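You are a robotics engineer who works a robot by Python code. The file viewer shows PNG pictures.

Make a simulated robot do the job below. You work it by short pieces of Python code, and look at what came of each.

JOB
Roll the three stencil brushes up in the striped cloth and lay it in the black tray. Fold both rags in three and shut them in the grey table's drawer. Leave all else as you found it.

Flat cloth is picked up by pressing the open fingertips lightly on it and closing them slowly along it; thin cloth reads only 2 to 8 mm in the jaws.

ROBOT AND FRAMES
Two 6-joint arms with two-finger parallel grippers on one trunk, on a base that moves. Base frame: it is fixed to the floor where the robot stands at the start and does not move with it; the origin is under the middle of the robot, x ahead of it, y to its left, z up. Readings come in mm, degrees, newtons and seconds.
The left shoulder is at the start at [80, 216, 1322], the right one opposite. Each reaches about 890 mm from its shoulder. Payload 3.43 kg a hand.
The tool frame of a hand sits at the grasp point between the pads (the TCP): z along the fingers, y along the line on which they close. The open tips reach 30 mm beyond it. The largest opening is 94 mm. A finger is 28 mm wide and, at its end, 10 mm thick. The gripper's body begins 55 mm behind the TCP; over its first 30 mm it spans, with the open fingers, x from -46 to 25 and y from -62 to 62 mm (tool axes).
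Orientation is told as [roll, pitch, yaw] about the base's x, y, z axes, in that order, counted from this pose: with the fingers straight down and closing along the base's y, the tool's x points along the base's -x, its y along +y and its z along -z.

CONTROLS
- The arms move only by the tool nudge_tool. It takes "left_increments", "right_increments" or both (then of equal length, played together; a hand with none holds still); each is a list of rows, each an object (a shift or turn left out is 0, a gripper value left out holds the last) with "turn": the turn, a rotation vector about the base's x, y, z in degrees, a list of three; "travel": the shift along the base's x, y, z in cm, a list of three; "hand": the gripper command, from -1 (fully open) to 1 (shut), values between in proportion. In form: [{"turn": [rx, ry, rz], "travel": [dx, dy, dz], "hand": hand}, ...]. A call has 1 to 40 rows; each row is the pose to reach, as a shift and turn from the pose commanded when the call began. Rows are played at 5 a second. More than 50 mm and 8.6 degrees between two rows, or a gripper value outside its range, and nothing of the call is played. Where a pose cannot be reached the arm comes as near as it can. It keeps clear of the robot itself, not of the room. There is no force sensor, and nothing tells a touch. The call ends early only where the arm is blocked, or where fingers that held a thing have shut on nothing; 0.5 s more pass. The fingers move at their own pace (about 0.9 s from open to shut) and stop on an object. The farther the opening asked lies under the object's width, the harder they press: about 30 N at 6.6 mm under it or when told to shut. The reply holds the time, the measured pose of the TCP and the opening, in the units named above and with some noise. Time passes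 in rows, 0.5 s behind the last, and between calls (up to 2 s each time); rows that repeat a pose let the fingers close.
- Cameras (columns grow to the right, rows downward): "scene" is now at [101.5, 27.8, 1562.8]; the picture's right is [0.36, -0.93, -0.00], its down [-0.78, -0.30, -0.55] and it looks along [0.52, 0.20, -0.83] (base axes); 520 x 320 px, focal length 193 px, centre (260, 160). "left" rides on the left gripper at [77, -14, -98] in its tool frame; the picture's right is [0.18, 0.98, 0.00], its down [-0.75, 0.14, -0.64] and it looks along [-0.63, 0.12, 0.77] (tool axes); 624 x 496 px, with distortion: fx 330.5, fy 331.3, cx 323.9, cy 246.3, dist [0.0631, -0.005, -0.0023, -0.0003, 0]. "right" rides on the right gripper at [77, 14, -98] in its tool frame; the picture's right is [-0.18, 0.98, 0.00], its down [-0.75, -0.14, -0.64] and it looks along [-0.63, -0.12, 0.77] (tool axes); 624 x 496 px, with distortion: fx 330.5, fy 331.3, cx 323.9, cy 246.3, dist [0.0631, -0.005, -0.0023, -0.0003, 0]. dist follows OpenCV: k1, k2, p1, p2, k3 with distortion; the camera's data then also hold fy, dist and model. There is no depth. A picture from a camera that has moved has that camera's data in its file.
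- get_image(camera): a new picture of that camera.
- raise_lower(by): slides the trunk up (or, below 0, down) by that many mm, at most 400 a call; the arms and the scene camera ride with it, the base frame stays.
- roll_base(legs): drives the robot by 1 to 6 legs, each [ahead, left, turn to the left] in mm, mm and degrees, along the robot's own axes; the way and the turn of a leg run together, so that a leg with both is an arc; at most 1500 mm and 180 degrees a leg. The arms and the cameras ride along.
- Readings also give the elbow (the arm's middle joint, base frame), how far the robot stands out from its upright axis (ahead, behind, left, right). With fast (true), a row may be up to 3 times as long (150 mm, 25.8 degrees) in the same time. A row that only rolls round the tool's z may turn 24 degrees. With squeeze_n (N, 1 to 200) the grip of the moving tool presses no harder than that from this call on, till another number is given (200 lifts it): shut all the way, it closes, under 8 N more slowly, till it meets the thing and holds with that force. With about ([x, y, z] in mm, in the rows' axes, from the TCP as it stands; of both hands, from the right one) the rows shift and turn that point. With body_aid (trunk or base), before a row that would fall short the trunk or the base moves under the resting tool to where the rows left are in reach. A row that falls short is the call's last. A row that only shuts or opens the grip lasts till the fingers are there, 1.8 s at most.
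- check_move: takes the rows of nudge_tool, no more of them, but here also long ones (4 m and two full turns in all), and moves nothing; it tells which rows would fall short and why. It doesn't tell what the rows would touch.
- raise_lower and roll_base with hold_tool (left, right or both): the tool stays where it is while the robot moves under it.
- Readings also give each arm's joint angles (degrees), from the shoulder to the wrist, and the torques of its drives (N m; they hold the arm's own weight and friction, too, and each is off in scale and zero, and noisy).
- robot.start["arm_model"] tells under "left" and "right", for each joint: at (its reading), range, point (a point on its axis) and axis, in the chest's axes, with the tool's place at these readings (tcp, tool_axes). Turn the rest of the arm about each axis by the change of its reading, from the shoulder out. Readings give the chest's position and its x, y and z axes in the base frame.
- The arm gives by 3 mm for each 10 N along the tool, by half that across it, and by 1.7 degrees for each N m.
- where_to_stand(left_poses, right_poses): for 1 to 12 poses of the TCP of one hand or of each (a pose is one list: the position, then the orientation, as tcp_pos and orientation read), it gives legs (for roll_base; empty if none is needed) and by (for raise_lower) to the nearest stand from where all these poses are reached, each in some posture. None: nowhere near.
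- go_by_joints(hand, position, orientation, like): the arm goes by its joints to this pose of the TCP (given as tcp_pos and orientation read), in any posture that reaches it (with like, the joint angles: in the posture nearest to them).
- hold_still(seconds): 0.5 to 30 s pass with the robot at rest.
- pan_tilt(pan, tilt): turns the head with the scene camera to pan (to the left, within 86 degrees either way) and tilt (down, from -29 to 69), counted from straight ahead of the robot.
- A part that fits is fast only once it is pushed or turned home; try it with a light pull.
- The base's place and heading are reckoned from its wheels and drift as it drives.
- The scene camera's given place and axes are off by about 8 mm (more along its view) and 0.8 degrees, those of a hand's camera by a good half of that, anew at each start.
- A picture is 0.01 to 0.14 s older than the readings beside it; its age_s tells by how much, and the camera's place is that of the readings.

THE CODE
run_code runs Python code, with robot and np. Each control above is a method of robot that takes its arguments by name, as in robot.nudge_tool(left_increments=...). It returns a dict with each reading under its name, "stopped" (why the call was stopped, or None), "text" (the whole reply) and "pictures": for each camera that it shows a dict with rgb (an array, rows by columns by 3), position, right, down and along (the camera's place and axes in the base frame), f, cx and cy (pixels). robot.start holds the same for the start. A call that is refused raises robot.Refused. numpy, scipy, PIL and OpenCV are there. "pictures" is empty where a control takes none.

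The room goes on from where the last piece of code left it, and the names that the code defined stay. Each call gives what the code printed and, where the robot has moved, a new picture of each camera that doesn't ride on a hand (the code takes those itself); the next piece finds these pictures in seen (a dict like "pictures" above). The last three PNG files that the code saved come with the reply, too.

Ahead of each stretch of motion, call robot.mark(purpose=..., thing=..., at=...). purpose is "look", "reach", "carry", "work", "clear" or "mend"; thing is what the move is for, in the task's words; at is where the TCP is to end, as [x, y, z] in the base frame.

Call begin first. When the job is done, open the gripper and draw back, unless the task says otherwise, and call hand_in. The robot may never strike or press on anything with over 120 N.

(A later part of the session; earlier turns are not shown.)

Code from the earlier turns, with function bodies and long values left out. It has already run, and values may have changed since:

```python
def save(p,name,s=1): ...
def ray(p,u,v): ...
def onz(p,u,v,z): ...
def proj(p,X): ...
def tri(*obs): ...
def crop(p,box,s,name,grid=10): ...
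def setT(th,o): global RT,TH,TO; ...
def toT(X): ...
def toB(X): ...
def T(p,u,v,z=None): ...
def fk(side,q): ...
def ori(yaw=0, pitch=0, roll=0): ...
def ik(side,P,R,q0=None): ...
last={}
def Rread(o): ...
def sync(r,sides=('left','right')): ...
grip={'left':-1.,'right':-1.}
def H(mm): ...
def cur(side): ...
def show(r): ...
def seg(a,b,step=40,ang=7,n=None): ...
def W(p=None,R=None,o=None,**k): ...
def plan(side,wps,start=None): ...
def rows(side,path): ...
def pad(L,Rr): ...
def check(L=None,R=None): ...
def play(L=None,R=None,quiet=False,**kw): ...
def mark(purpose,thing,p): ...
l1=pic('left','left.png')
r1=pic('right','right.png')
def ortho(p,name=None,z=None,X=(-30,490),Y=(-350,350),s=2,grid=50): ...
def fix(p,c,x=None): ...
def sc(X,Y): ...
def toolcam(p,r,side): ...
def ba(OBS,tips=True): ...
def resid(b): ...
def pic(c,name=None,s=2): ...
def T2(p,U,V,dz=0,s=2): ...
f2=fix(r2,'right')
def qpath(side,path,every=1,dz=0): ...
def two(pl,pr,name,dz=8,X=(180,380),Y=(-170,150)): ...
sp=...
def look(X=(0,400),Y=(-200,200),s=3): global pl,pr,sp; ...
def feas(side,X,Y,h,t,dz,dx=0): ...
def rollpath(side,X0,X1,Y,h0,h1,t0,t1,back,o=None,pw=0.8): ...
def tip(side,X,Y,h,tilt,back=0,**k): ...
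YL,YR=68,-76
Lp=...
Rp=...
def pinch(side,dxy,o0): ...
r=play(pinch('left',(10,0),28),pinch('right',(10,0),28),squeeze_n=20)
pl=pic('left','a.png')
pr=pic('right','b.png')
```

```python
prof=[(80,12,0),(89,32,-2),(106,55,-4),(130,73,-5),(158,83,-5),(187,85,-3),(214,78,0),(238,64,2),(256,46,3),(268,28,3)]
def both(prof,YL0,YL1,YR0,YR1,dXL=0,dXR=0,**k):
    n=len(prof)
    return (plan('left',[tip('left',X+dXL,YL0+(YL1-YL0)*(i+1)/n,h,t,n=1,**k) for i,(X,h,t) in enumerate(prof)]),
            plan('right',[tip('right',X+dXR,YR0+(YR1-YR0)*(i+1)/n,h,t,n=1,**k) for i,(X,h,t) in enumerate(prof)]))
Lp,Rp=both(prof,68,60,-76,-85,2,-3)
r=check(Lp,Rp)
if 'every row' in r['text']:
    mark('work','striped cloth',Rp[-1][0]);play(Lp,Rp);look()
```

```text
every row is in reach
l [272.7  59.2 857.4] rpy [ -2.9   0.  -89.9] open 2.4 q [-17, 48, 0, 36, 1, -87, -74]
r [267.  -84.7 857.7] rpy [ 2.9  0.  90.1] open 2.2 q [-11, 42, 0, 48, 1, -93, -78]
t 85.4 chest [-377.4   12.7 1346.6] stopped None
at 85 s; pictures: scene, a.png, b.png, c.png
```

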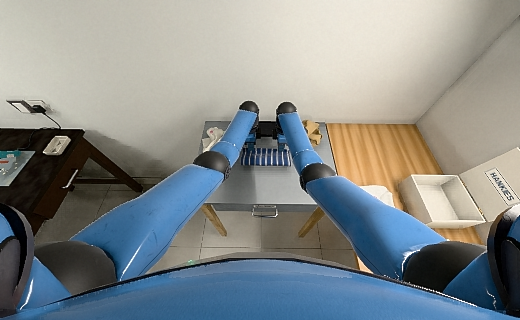

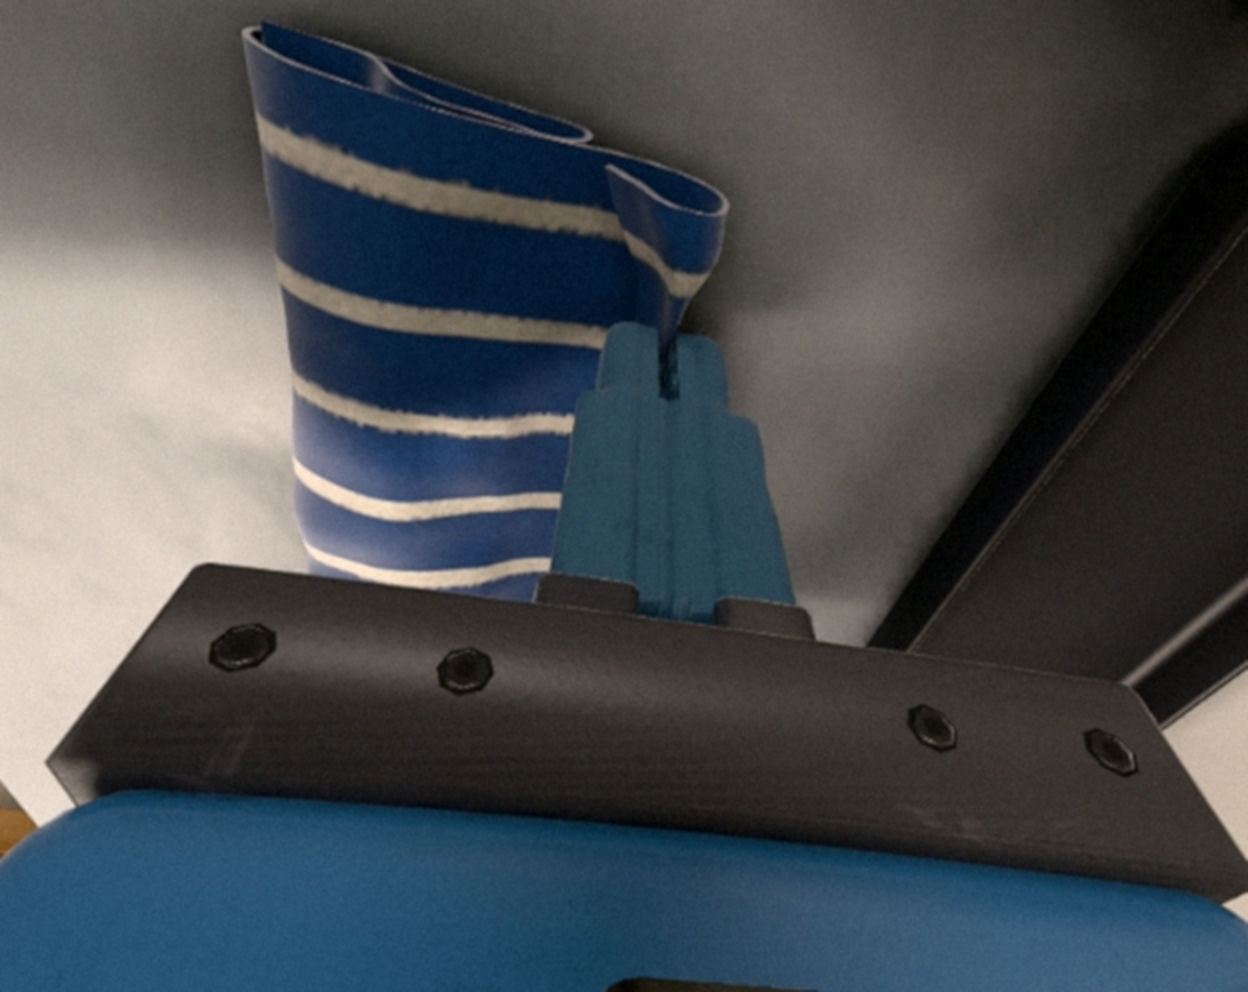

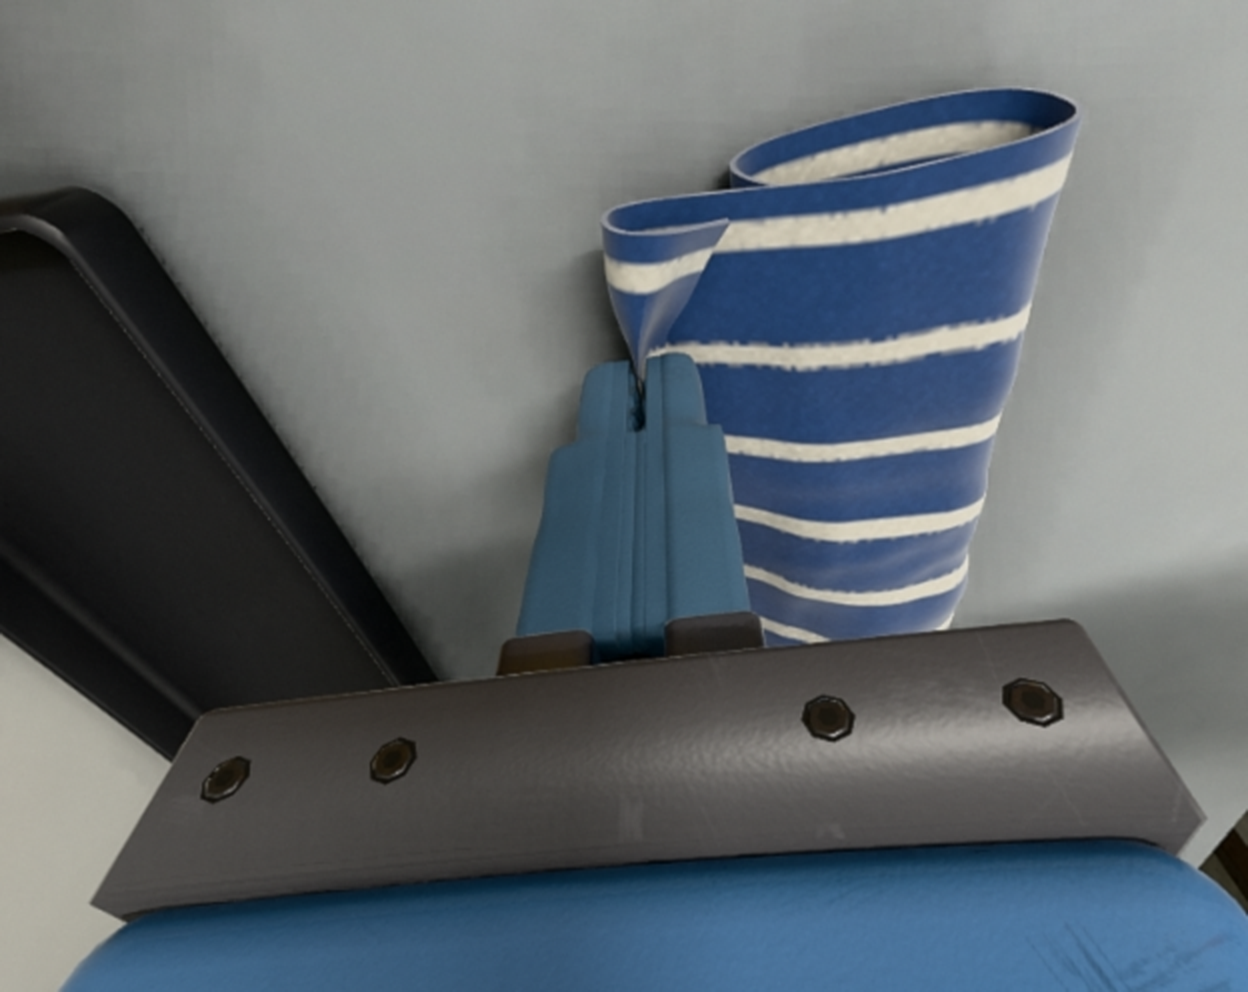

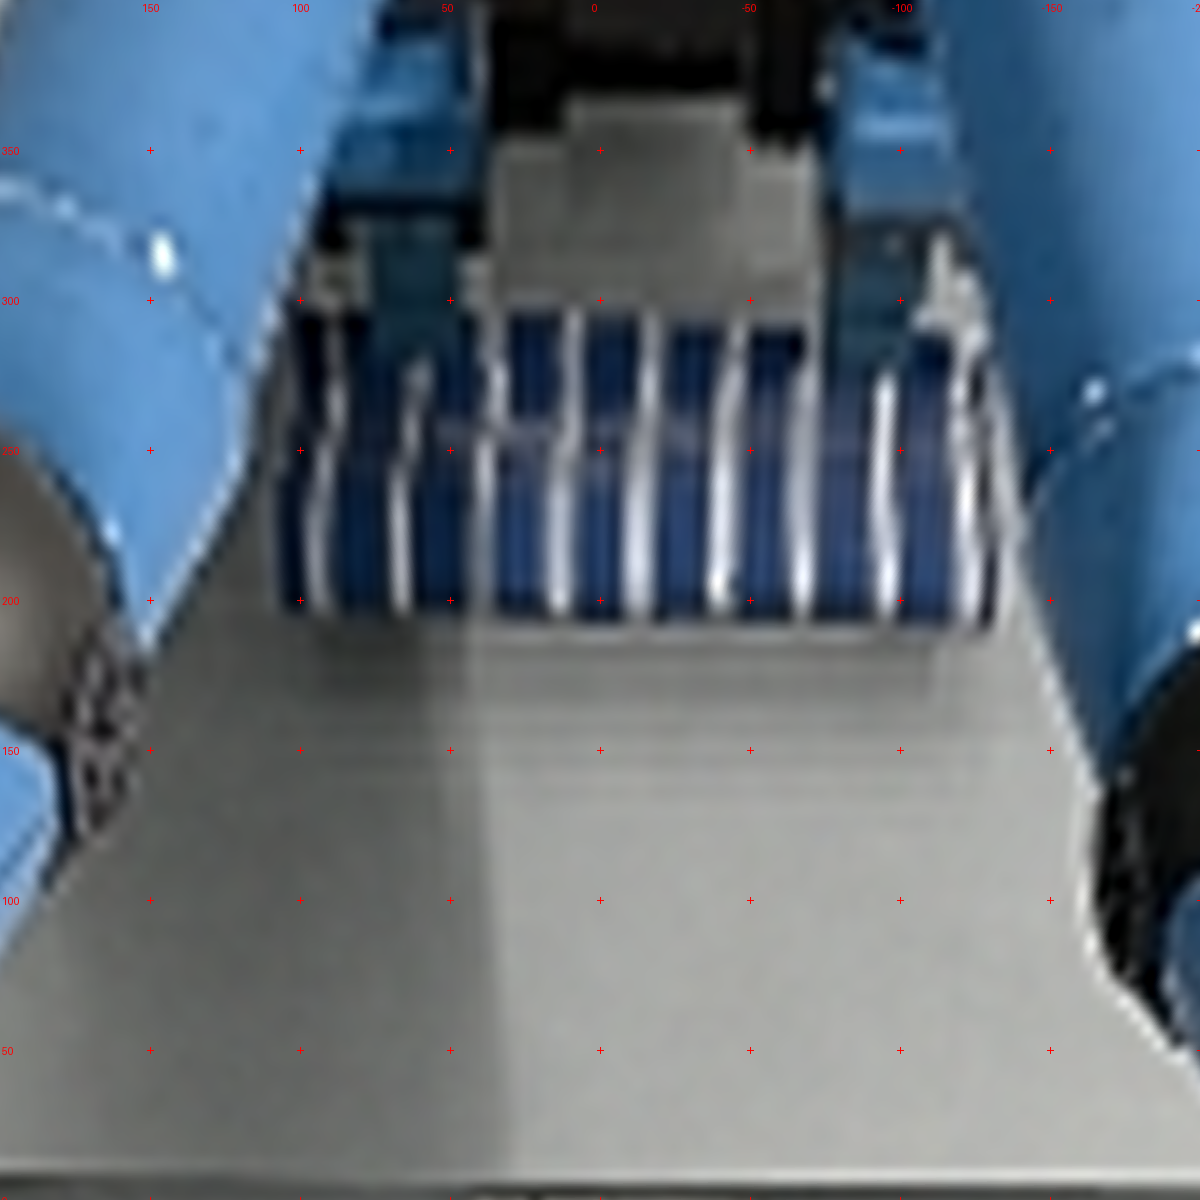

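```python
Lp,Rp=both([(275,18,1),(279,8,0)],60,60,-85,-85,2,-3)
mark('work','striped cloth',Rp[-1][0]);play(Lp,Rp,quiet=True)
YL,YR=46,-72
Lp=plan('left',[W(o=20,n=1),tip('left',296,60,9,-7,n=1),tip('left',312,60,12,-14,n=1),tip('left',314,59,30,-14,o=30,n=1),tip('left',285,54,52,-8,o=55,n=1),tip('left',240,YL,54,-2,o=70,n=2)])
Rp=plan('right',[W(o=20,n=1),tip('right',291,-85,9,-7,n=1),tip('right',307,-85,12,-14,n=1),tip('right',309,-84,30,-14,o=30,n=1),tip('right',281,-79,52,-8,o=55,n=1),tip('right',236,YR,54,-2,o=70,n=2)])
r=check(Lp,Rp)
if 'every row' in r['text']:
    mark('clear','striped cloth',Rp[-1][0]);play(Lp,Rp);look();two(pl,pr,'c.png',dz=9,X=(160,340))
```

```text
every row is in reach
l [239.9  45.4 883.5] rpy [  1.9   0.  -89.8] open 69.7 q [-19, 36, 0, 63, -1, -97, -71]
r [235.3 -72.4 883.6] rpy [-2.2 -0.1 90.1] open 69.7 q [-14, 32, 0, 71, 0, -100, -76]
t 88.6 chest [-376.9   12.7 1346.6] stopped None
at 89 s; pictures: scene, a.png, b.png, c.png
```

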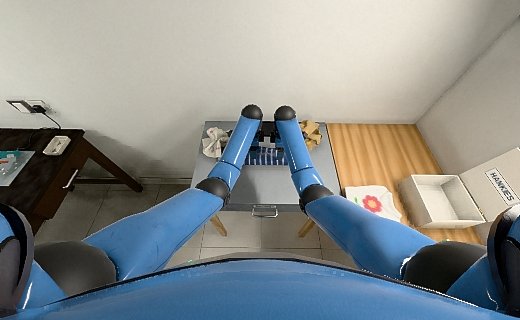

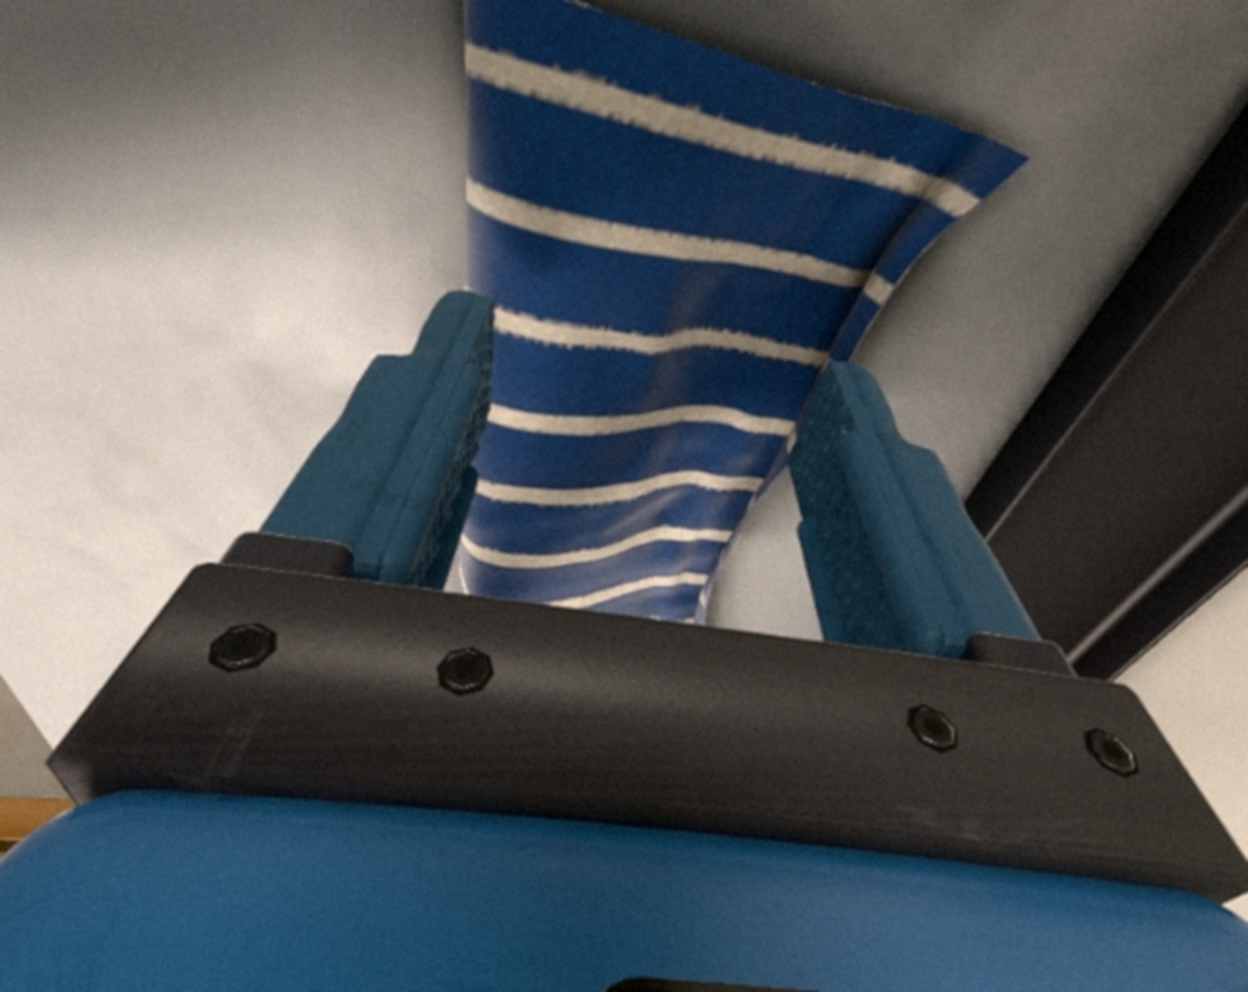

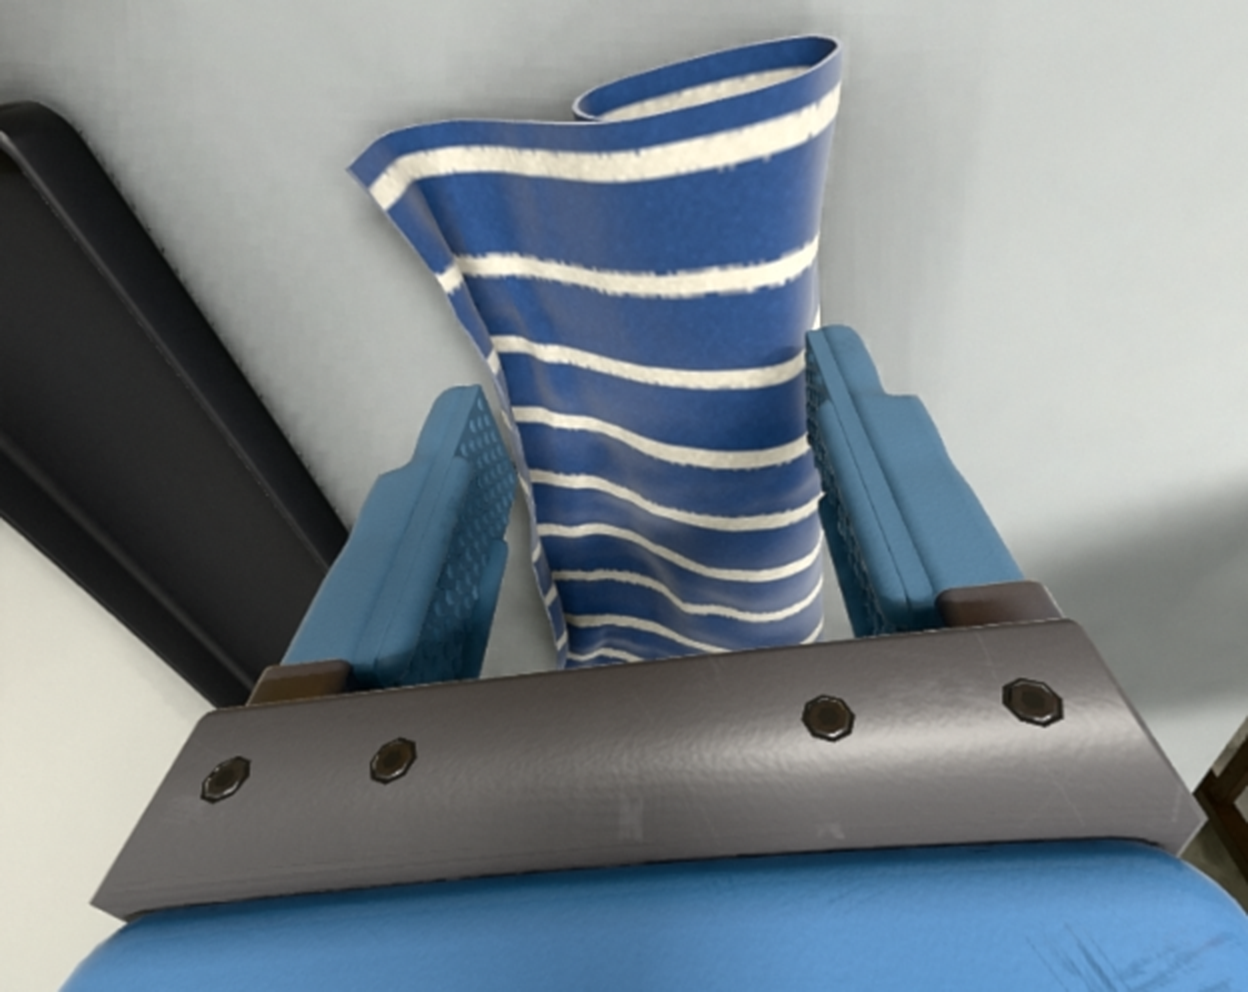

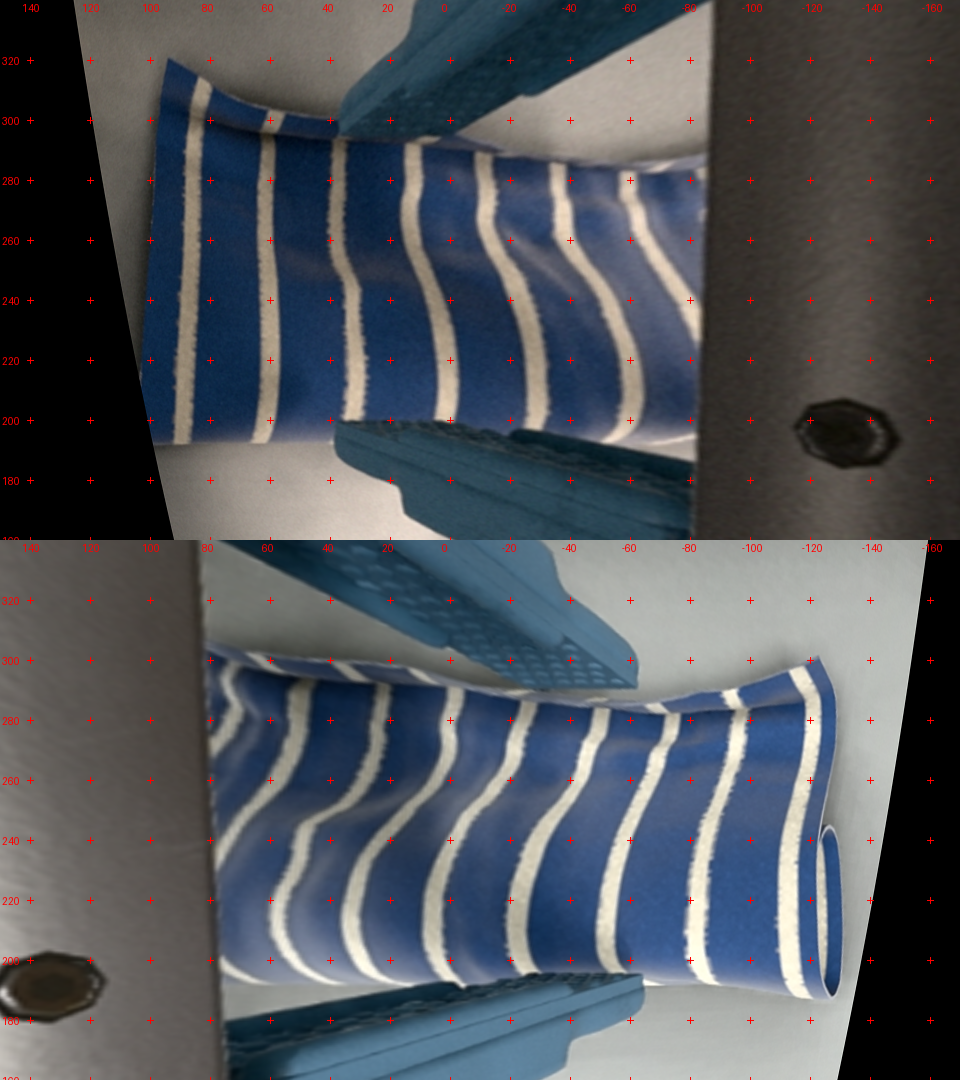

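```python
# tray rim from earlier pictures
f1=fix(r1,'right');g1=fix(l1,'left')
for n,obs in [('rim near right',[(f1,785,410),(f2,803,517),(g1,12,317)]),('rim far right',[(f1,784,483),(f2,800,579)]),('rim near left',[(f1,1190,353),(f2,1240,464)])]:
    X,e=tri(*[(p,u/2-.25,v/2-.25) for p,u,v in obs]);print(n,toT(X),e)
ch=toT(last['chest position'])
for dz in (-60,-80,-100,-120):
    print(dz,[[feas(s_,X,Y,h,t,dz) for s_,Y in (('left',90),('right',-117))] for X,h,t in [(218,2,0),(218,40,-4),(230,50,-12),(430,45,-25),(430,12,-25),(430,12,-30),(410,60,-25)]])
```

```text
rim near right [ 375.9 -142.8  796.7] [1.1, 1.0, 0.2]
rim far right [ 460.7 -144.3  816.1] [0.5, 0.5]
rim near left [384.9 129.6 795.4] [1.6, 1.6]
-60 [[np.True_, np.True_], [np.True_, np.True_], [np.True_, np.True_], [np.True_, np.True_], [np.False_, np.False_], [np.True_, np.True_], [np.True_, np.True_]]
-80 [[np.True_, np.True_], [np.True_, np.True_], [np.True_, np.True_], [np.True_, np.True_], [np.False_, np.True_], [np.True_, np.True_], [np.True_, np.True_]]
-100 [[np.True_, np.True_], [np.True_, np.False_], [np.True_, np.True_], [np.True_, np.True_], [np.True_, np.True_], [np.True_, np.True_], [np.True_, np.True_]]
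-120 [[np.True_, np.False_], [np.False_, np.False_], [np.True_, np.True_], [np.True_, np.True_], [np.True_, np.True_], [np.True_, np.True_], [np.True_, np.True_]]
at 89 s; pictures: none, as the robot has not moved
```

```python
mark('reach','rolled striped cloth',[219,-117,868])
r=robot.raise_lower(by=-75,hold_tool='both');sync(r)
YL,YR=90,-117
Lp=plan('left',[tip('left',220,YL,38,-2,o=68,n=2)]);Rp=plan('right',[tip('right',218,YR,38,-2,o=68,n=2)])
r=check(Lp,Rp)
if 'every row' in r['text']:
    play(Lp,Rp);look();two(pl,pr,'c.png',dz=9,X=(160,340))
```

```text
every row is in reach
l [218.7  90.7 866.9] rpy [  2.   -0.2 -90.3] open 69.7 q [-15, 32, 0, 81, 0, -111, -75]
r [ 216.8 -116.5  867.2] rpy [-1.7  0.2 90. ] open 69.7 q [-9, 29, 0, 85, 0, -113, -80]
t 91.2 chest [-376.9   12.8 1272.9] stopped None
at 91 s; pictures: scene, a.png, b.png, c.png
```

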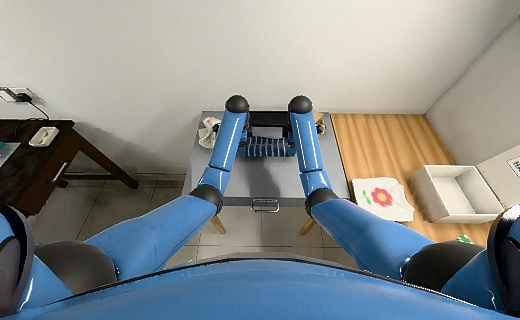

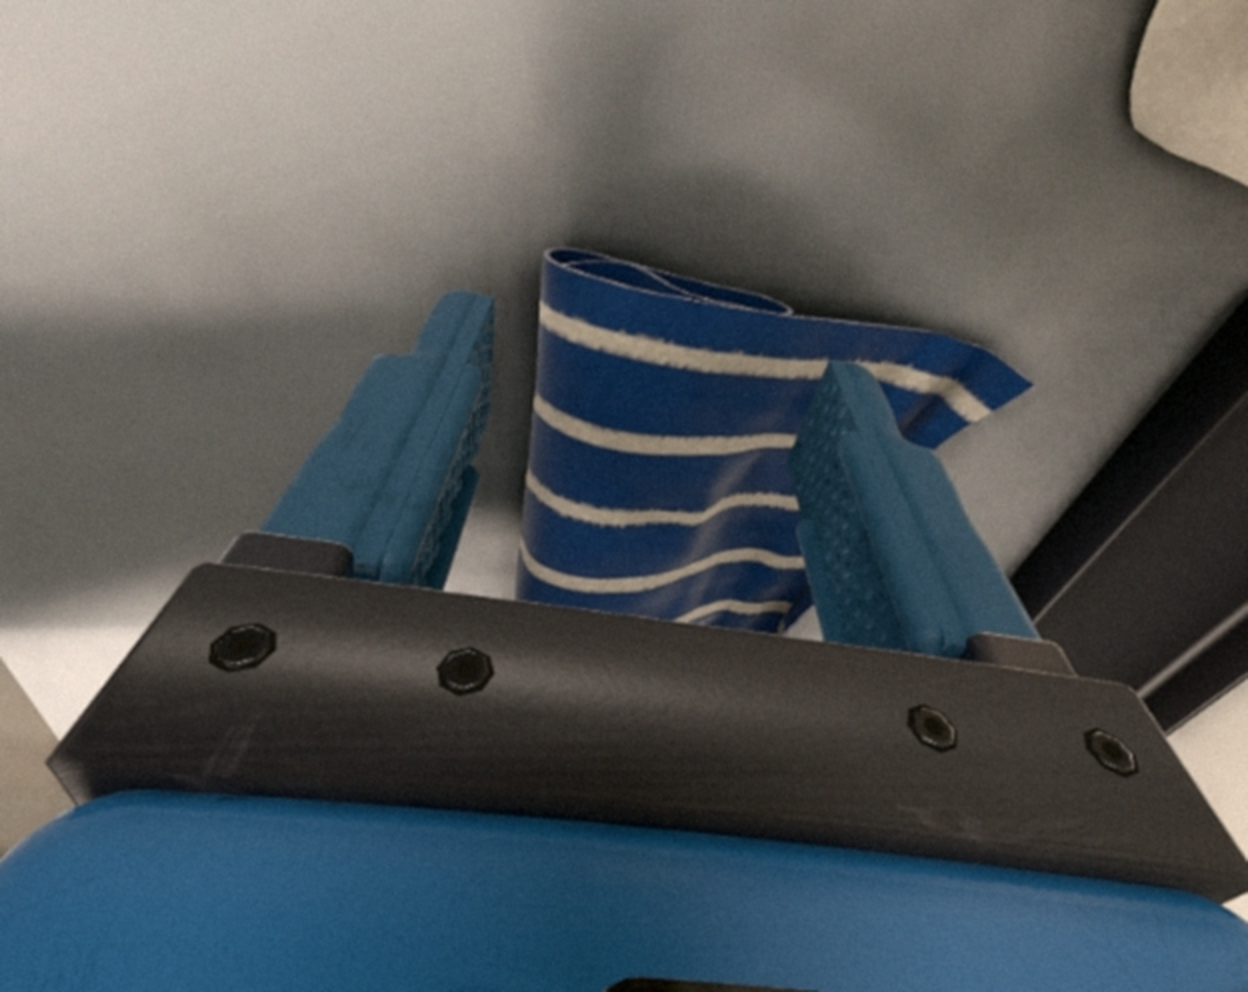

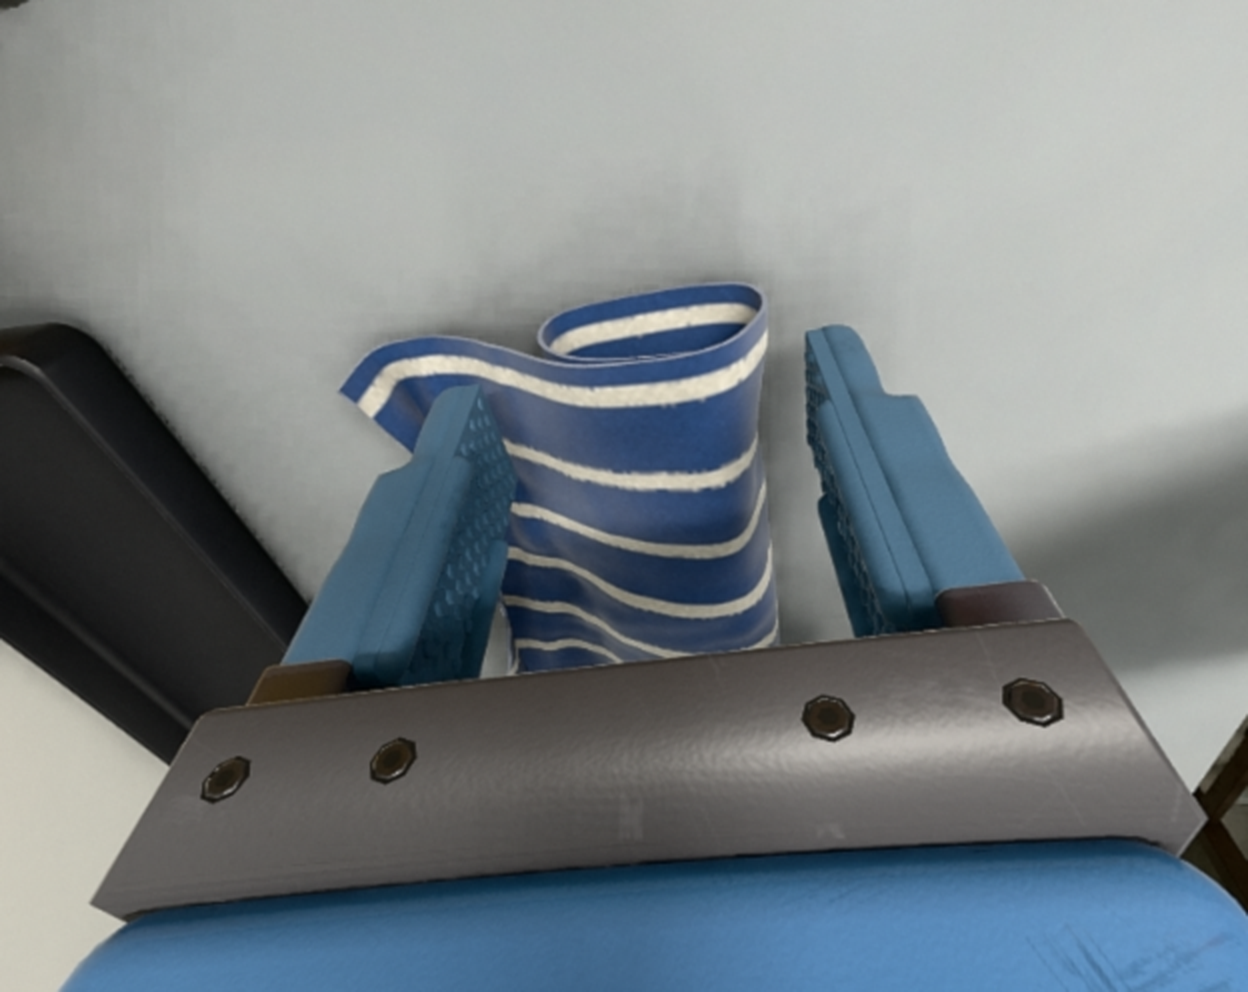

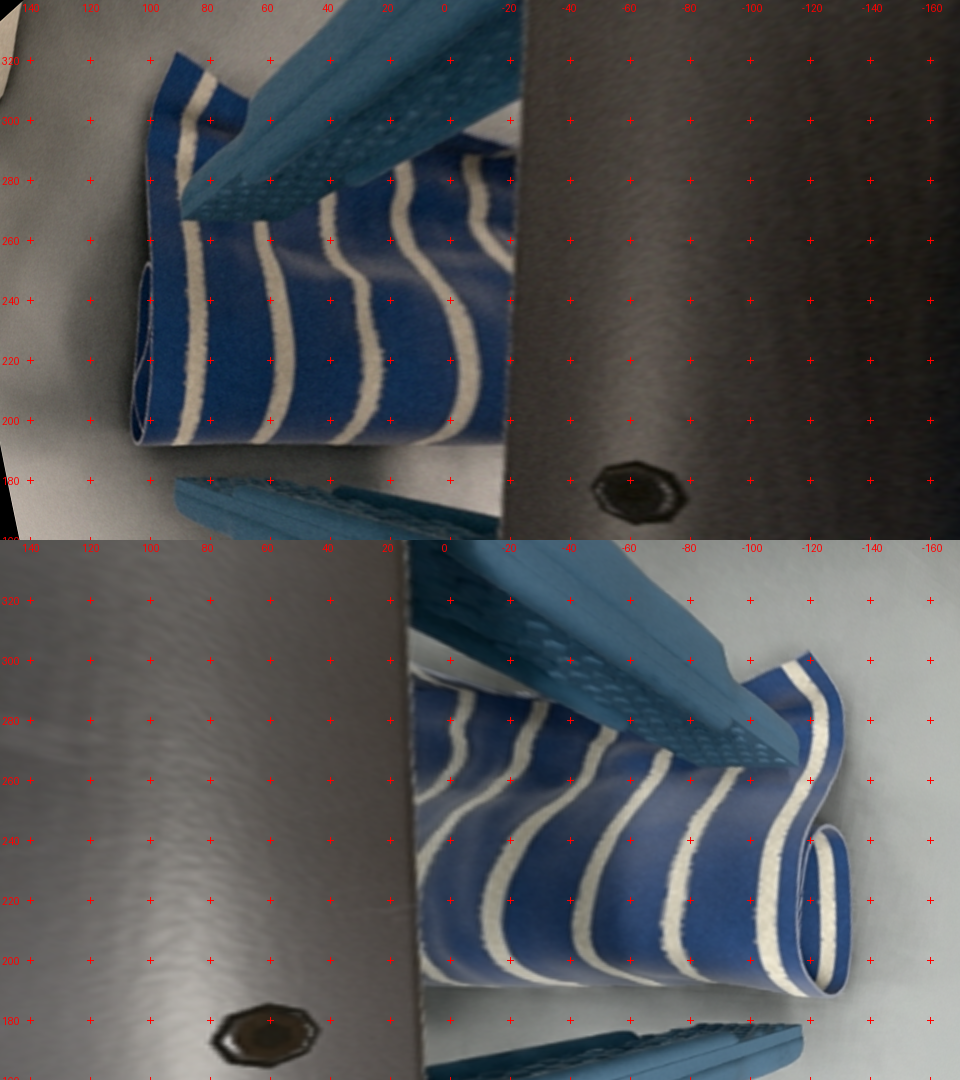

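```python
YL,YR=90,-116
Lp=plan('left',[tip('left',222.5,YL,14,0,o=72,n=1),tip('left',222.5,YL,2.3,0,n=2),tip('left',219,YL,2.3,0,o=14,n=6),W(o=0,n=1),W(n=1)])
Rp=plan('right',[tip('right',217,YR,14,0,o=70,n=1),tip('right',217,YR,2.3,0,n=2),tip('right',216,YR,2.3,0,o=14,n=6),W(o=0,n=1),W(n=1)])
r=check(Lp,Rp)
if 'every row' in r['text']:
    mark('reach','rolled striped cloth',Rp[-1][0]);play(Lp,Rp,squeeze_n=20);look()
```

```text
every row is in reach
l [218.4  90.5 832.4] rpy [  0.4   0.  -90.2] open 9.2 q [-15, 31, 0, 76, 0, -106, -75]
r [ 215.5 -116.2  832.1] rpy [ 0.   0.3 90.1] open 10.0 q [-9, 29, 0, 80, 0, -108, -80]
t 96.9 chest [-377.3   12.7 1272.9] stopped None
at 97 s; pictures: scene, a.png, b.png, c.png
```

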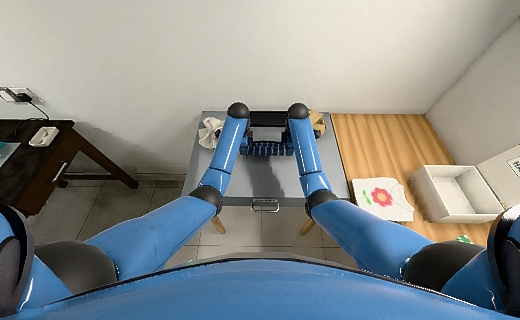

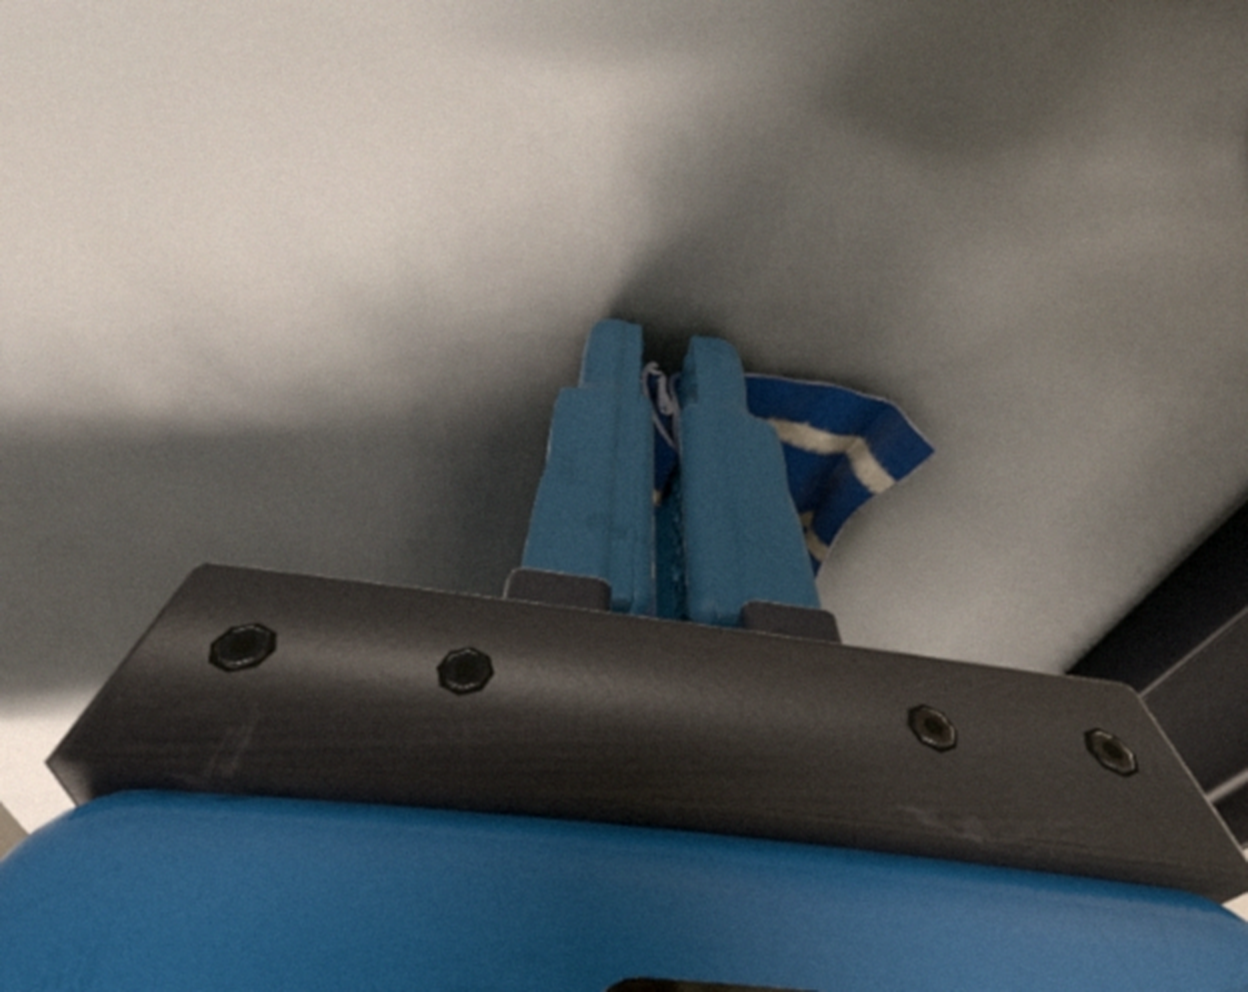

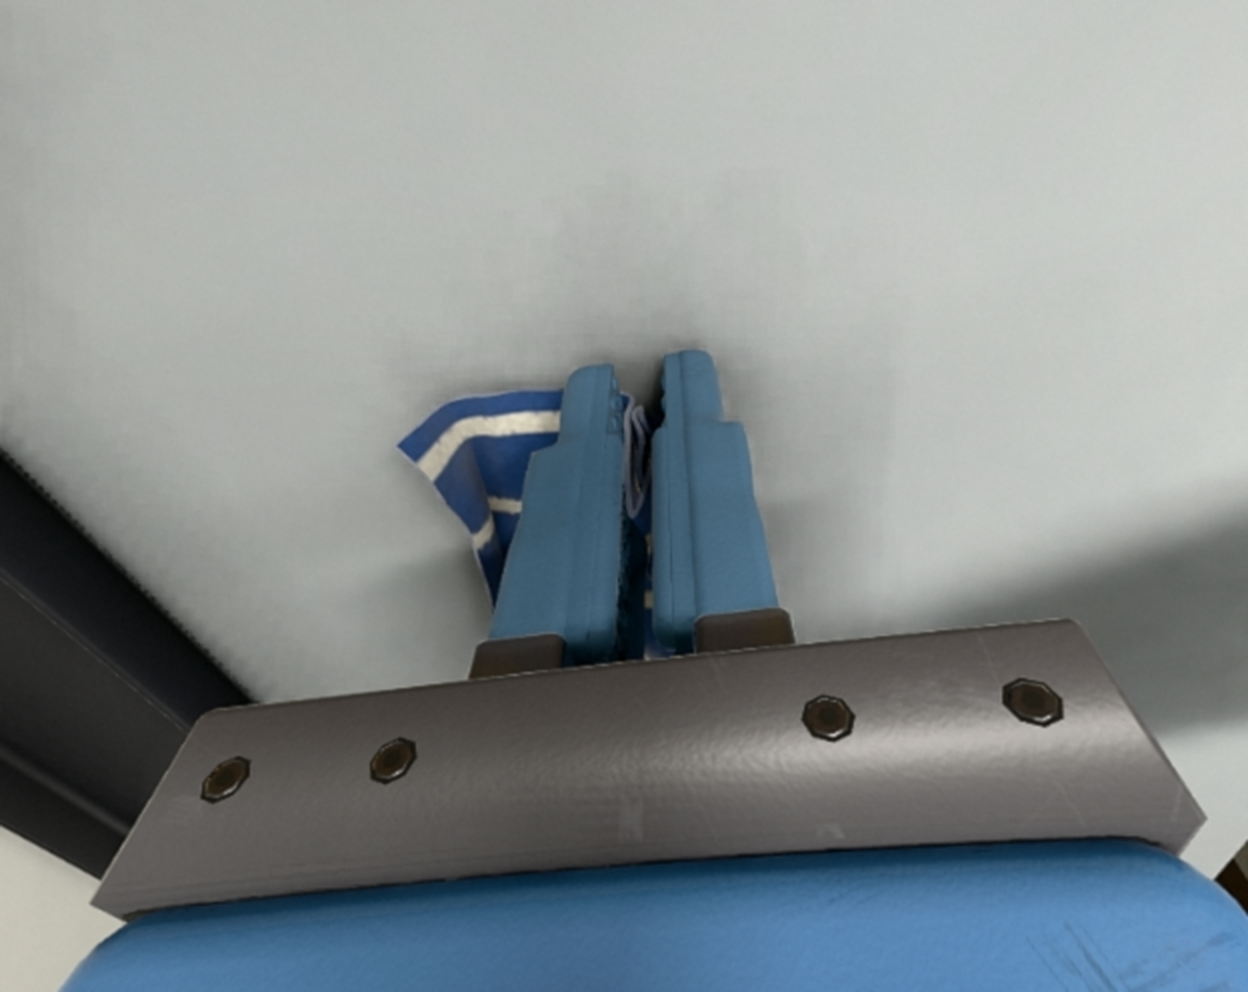

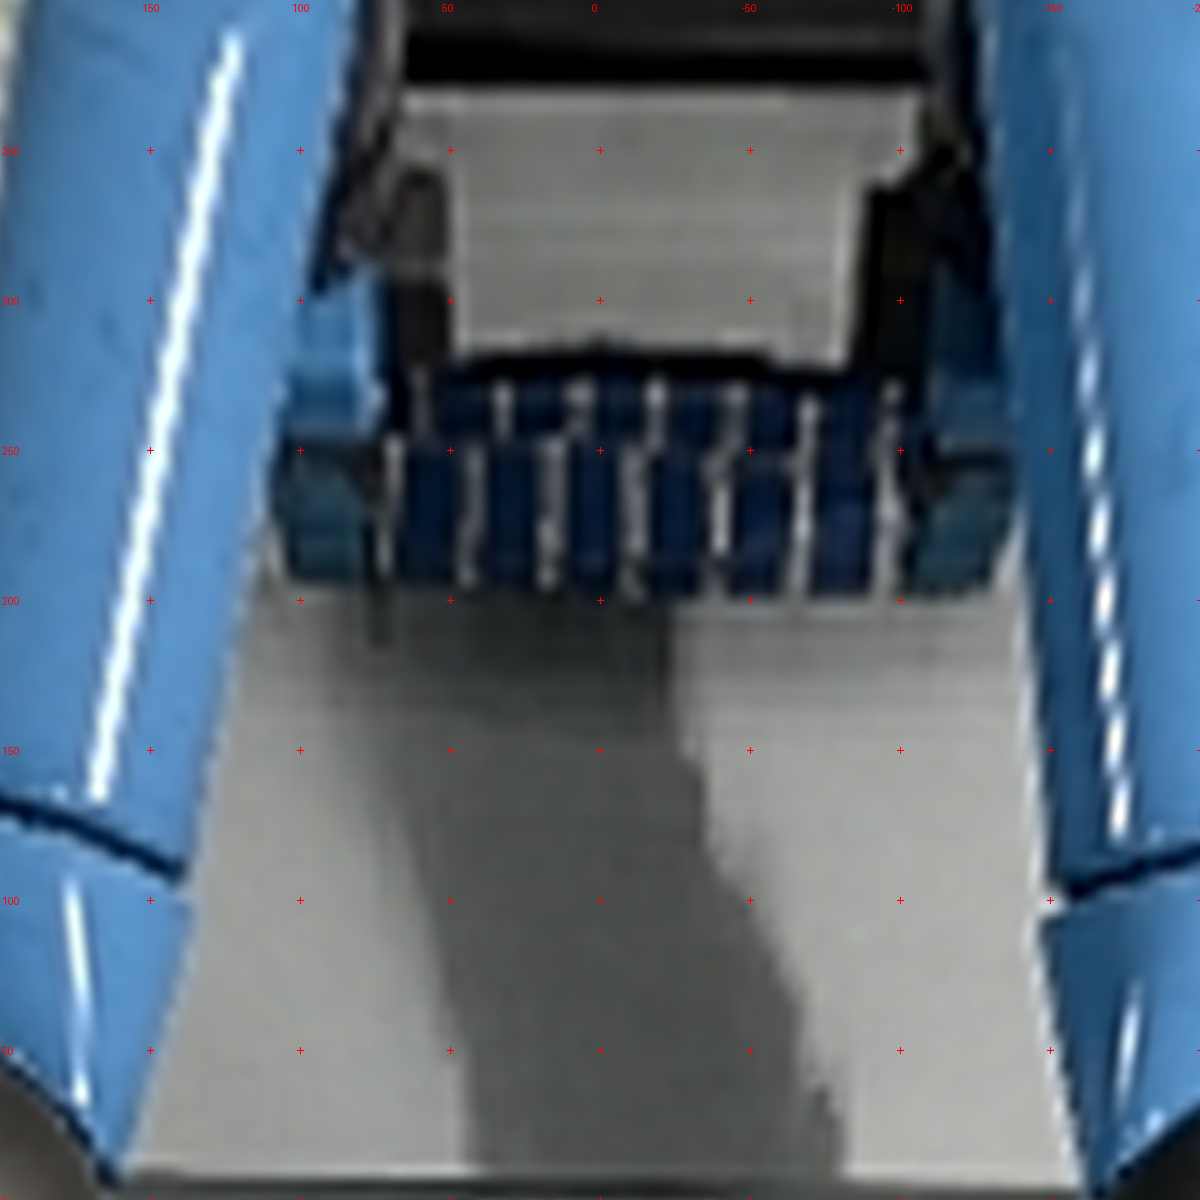

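```python
Lp,Rp=both([(219,10,0),(222,24,0),(230,42,0),(242,58,0)],90,90,-116,-116,1,-1)
r=check(Lp,Rp)
if 'every row' in r['text']:
    mark('carry','rolled striped cloth',Rp[-1][0]);play(Lp,Rp);look();crop(sp,(225,110,310,180),12,'c.png')
```

```text
every row is in reach
l [242.5  90.6 887.5] rpy [  0.3   0.1 -90.2] open 8.4 q [-15, 37, 0, 75, 0, -112, -76]
r [ 240.1 -116.4  887.3] rpy [ 0.2  0.1 90.1] open 8.1 q [-9, 35, 0, 79, 0, -114, -81]
t 98.3 chest [-377.1   12.7 1272.9] stopped None
at 101 s; pictures: scene, a.png, b.png, c.png
```

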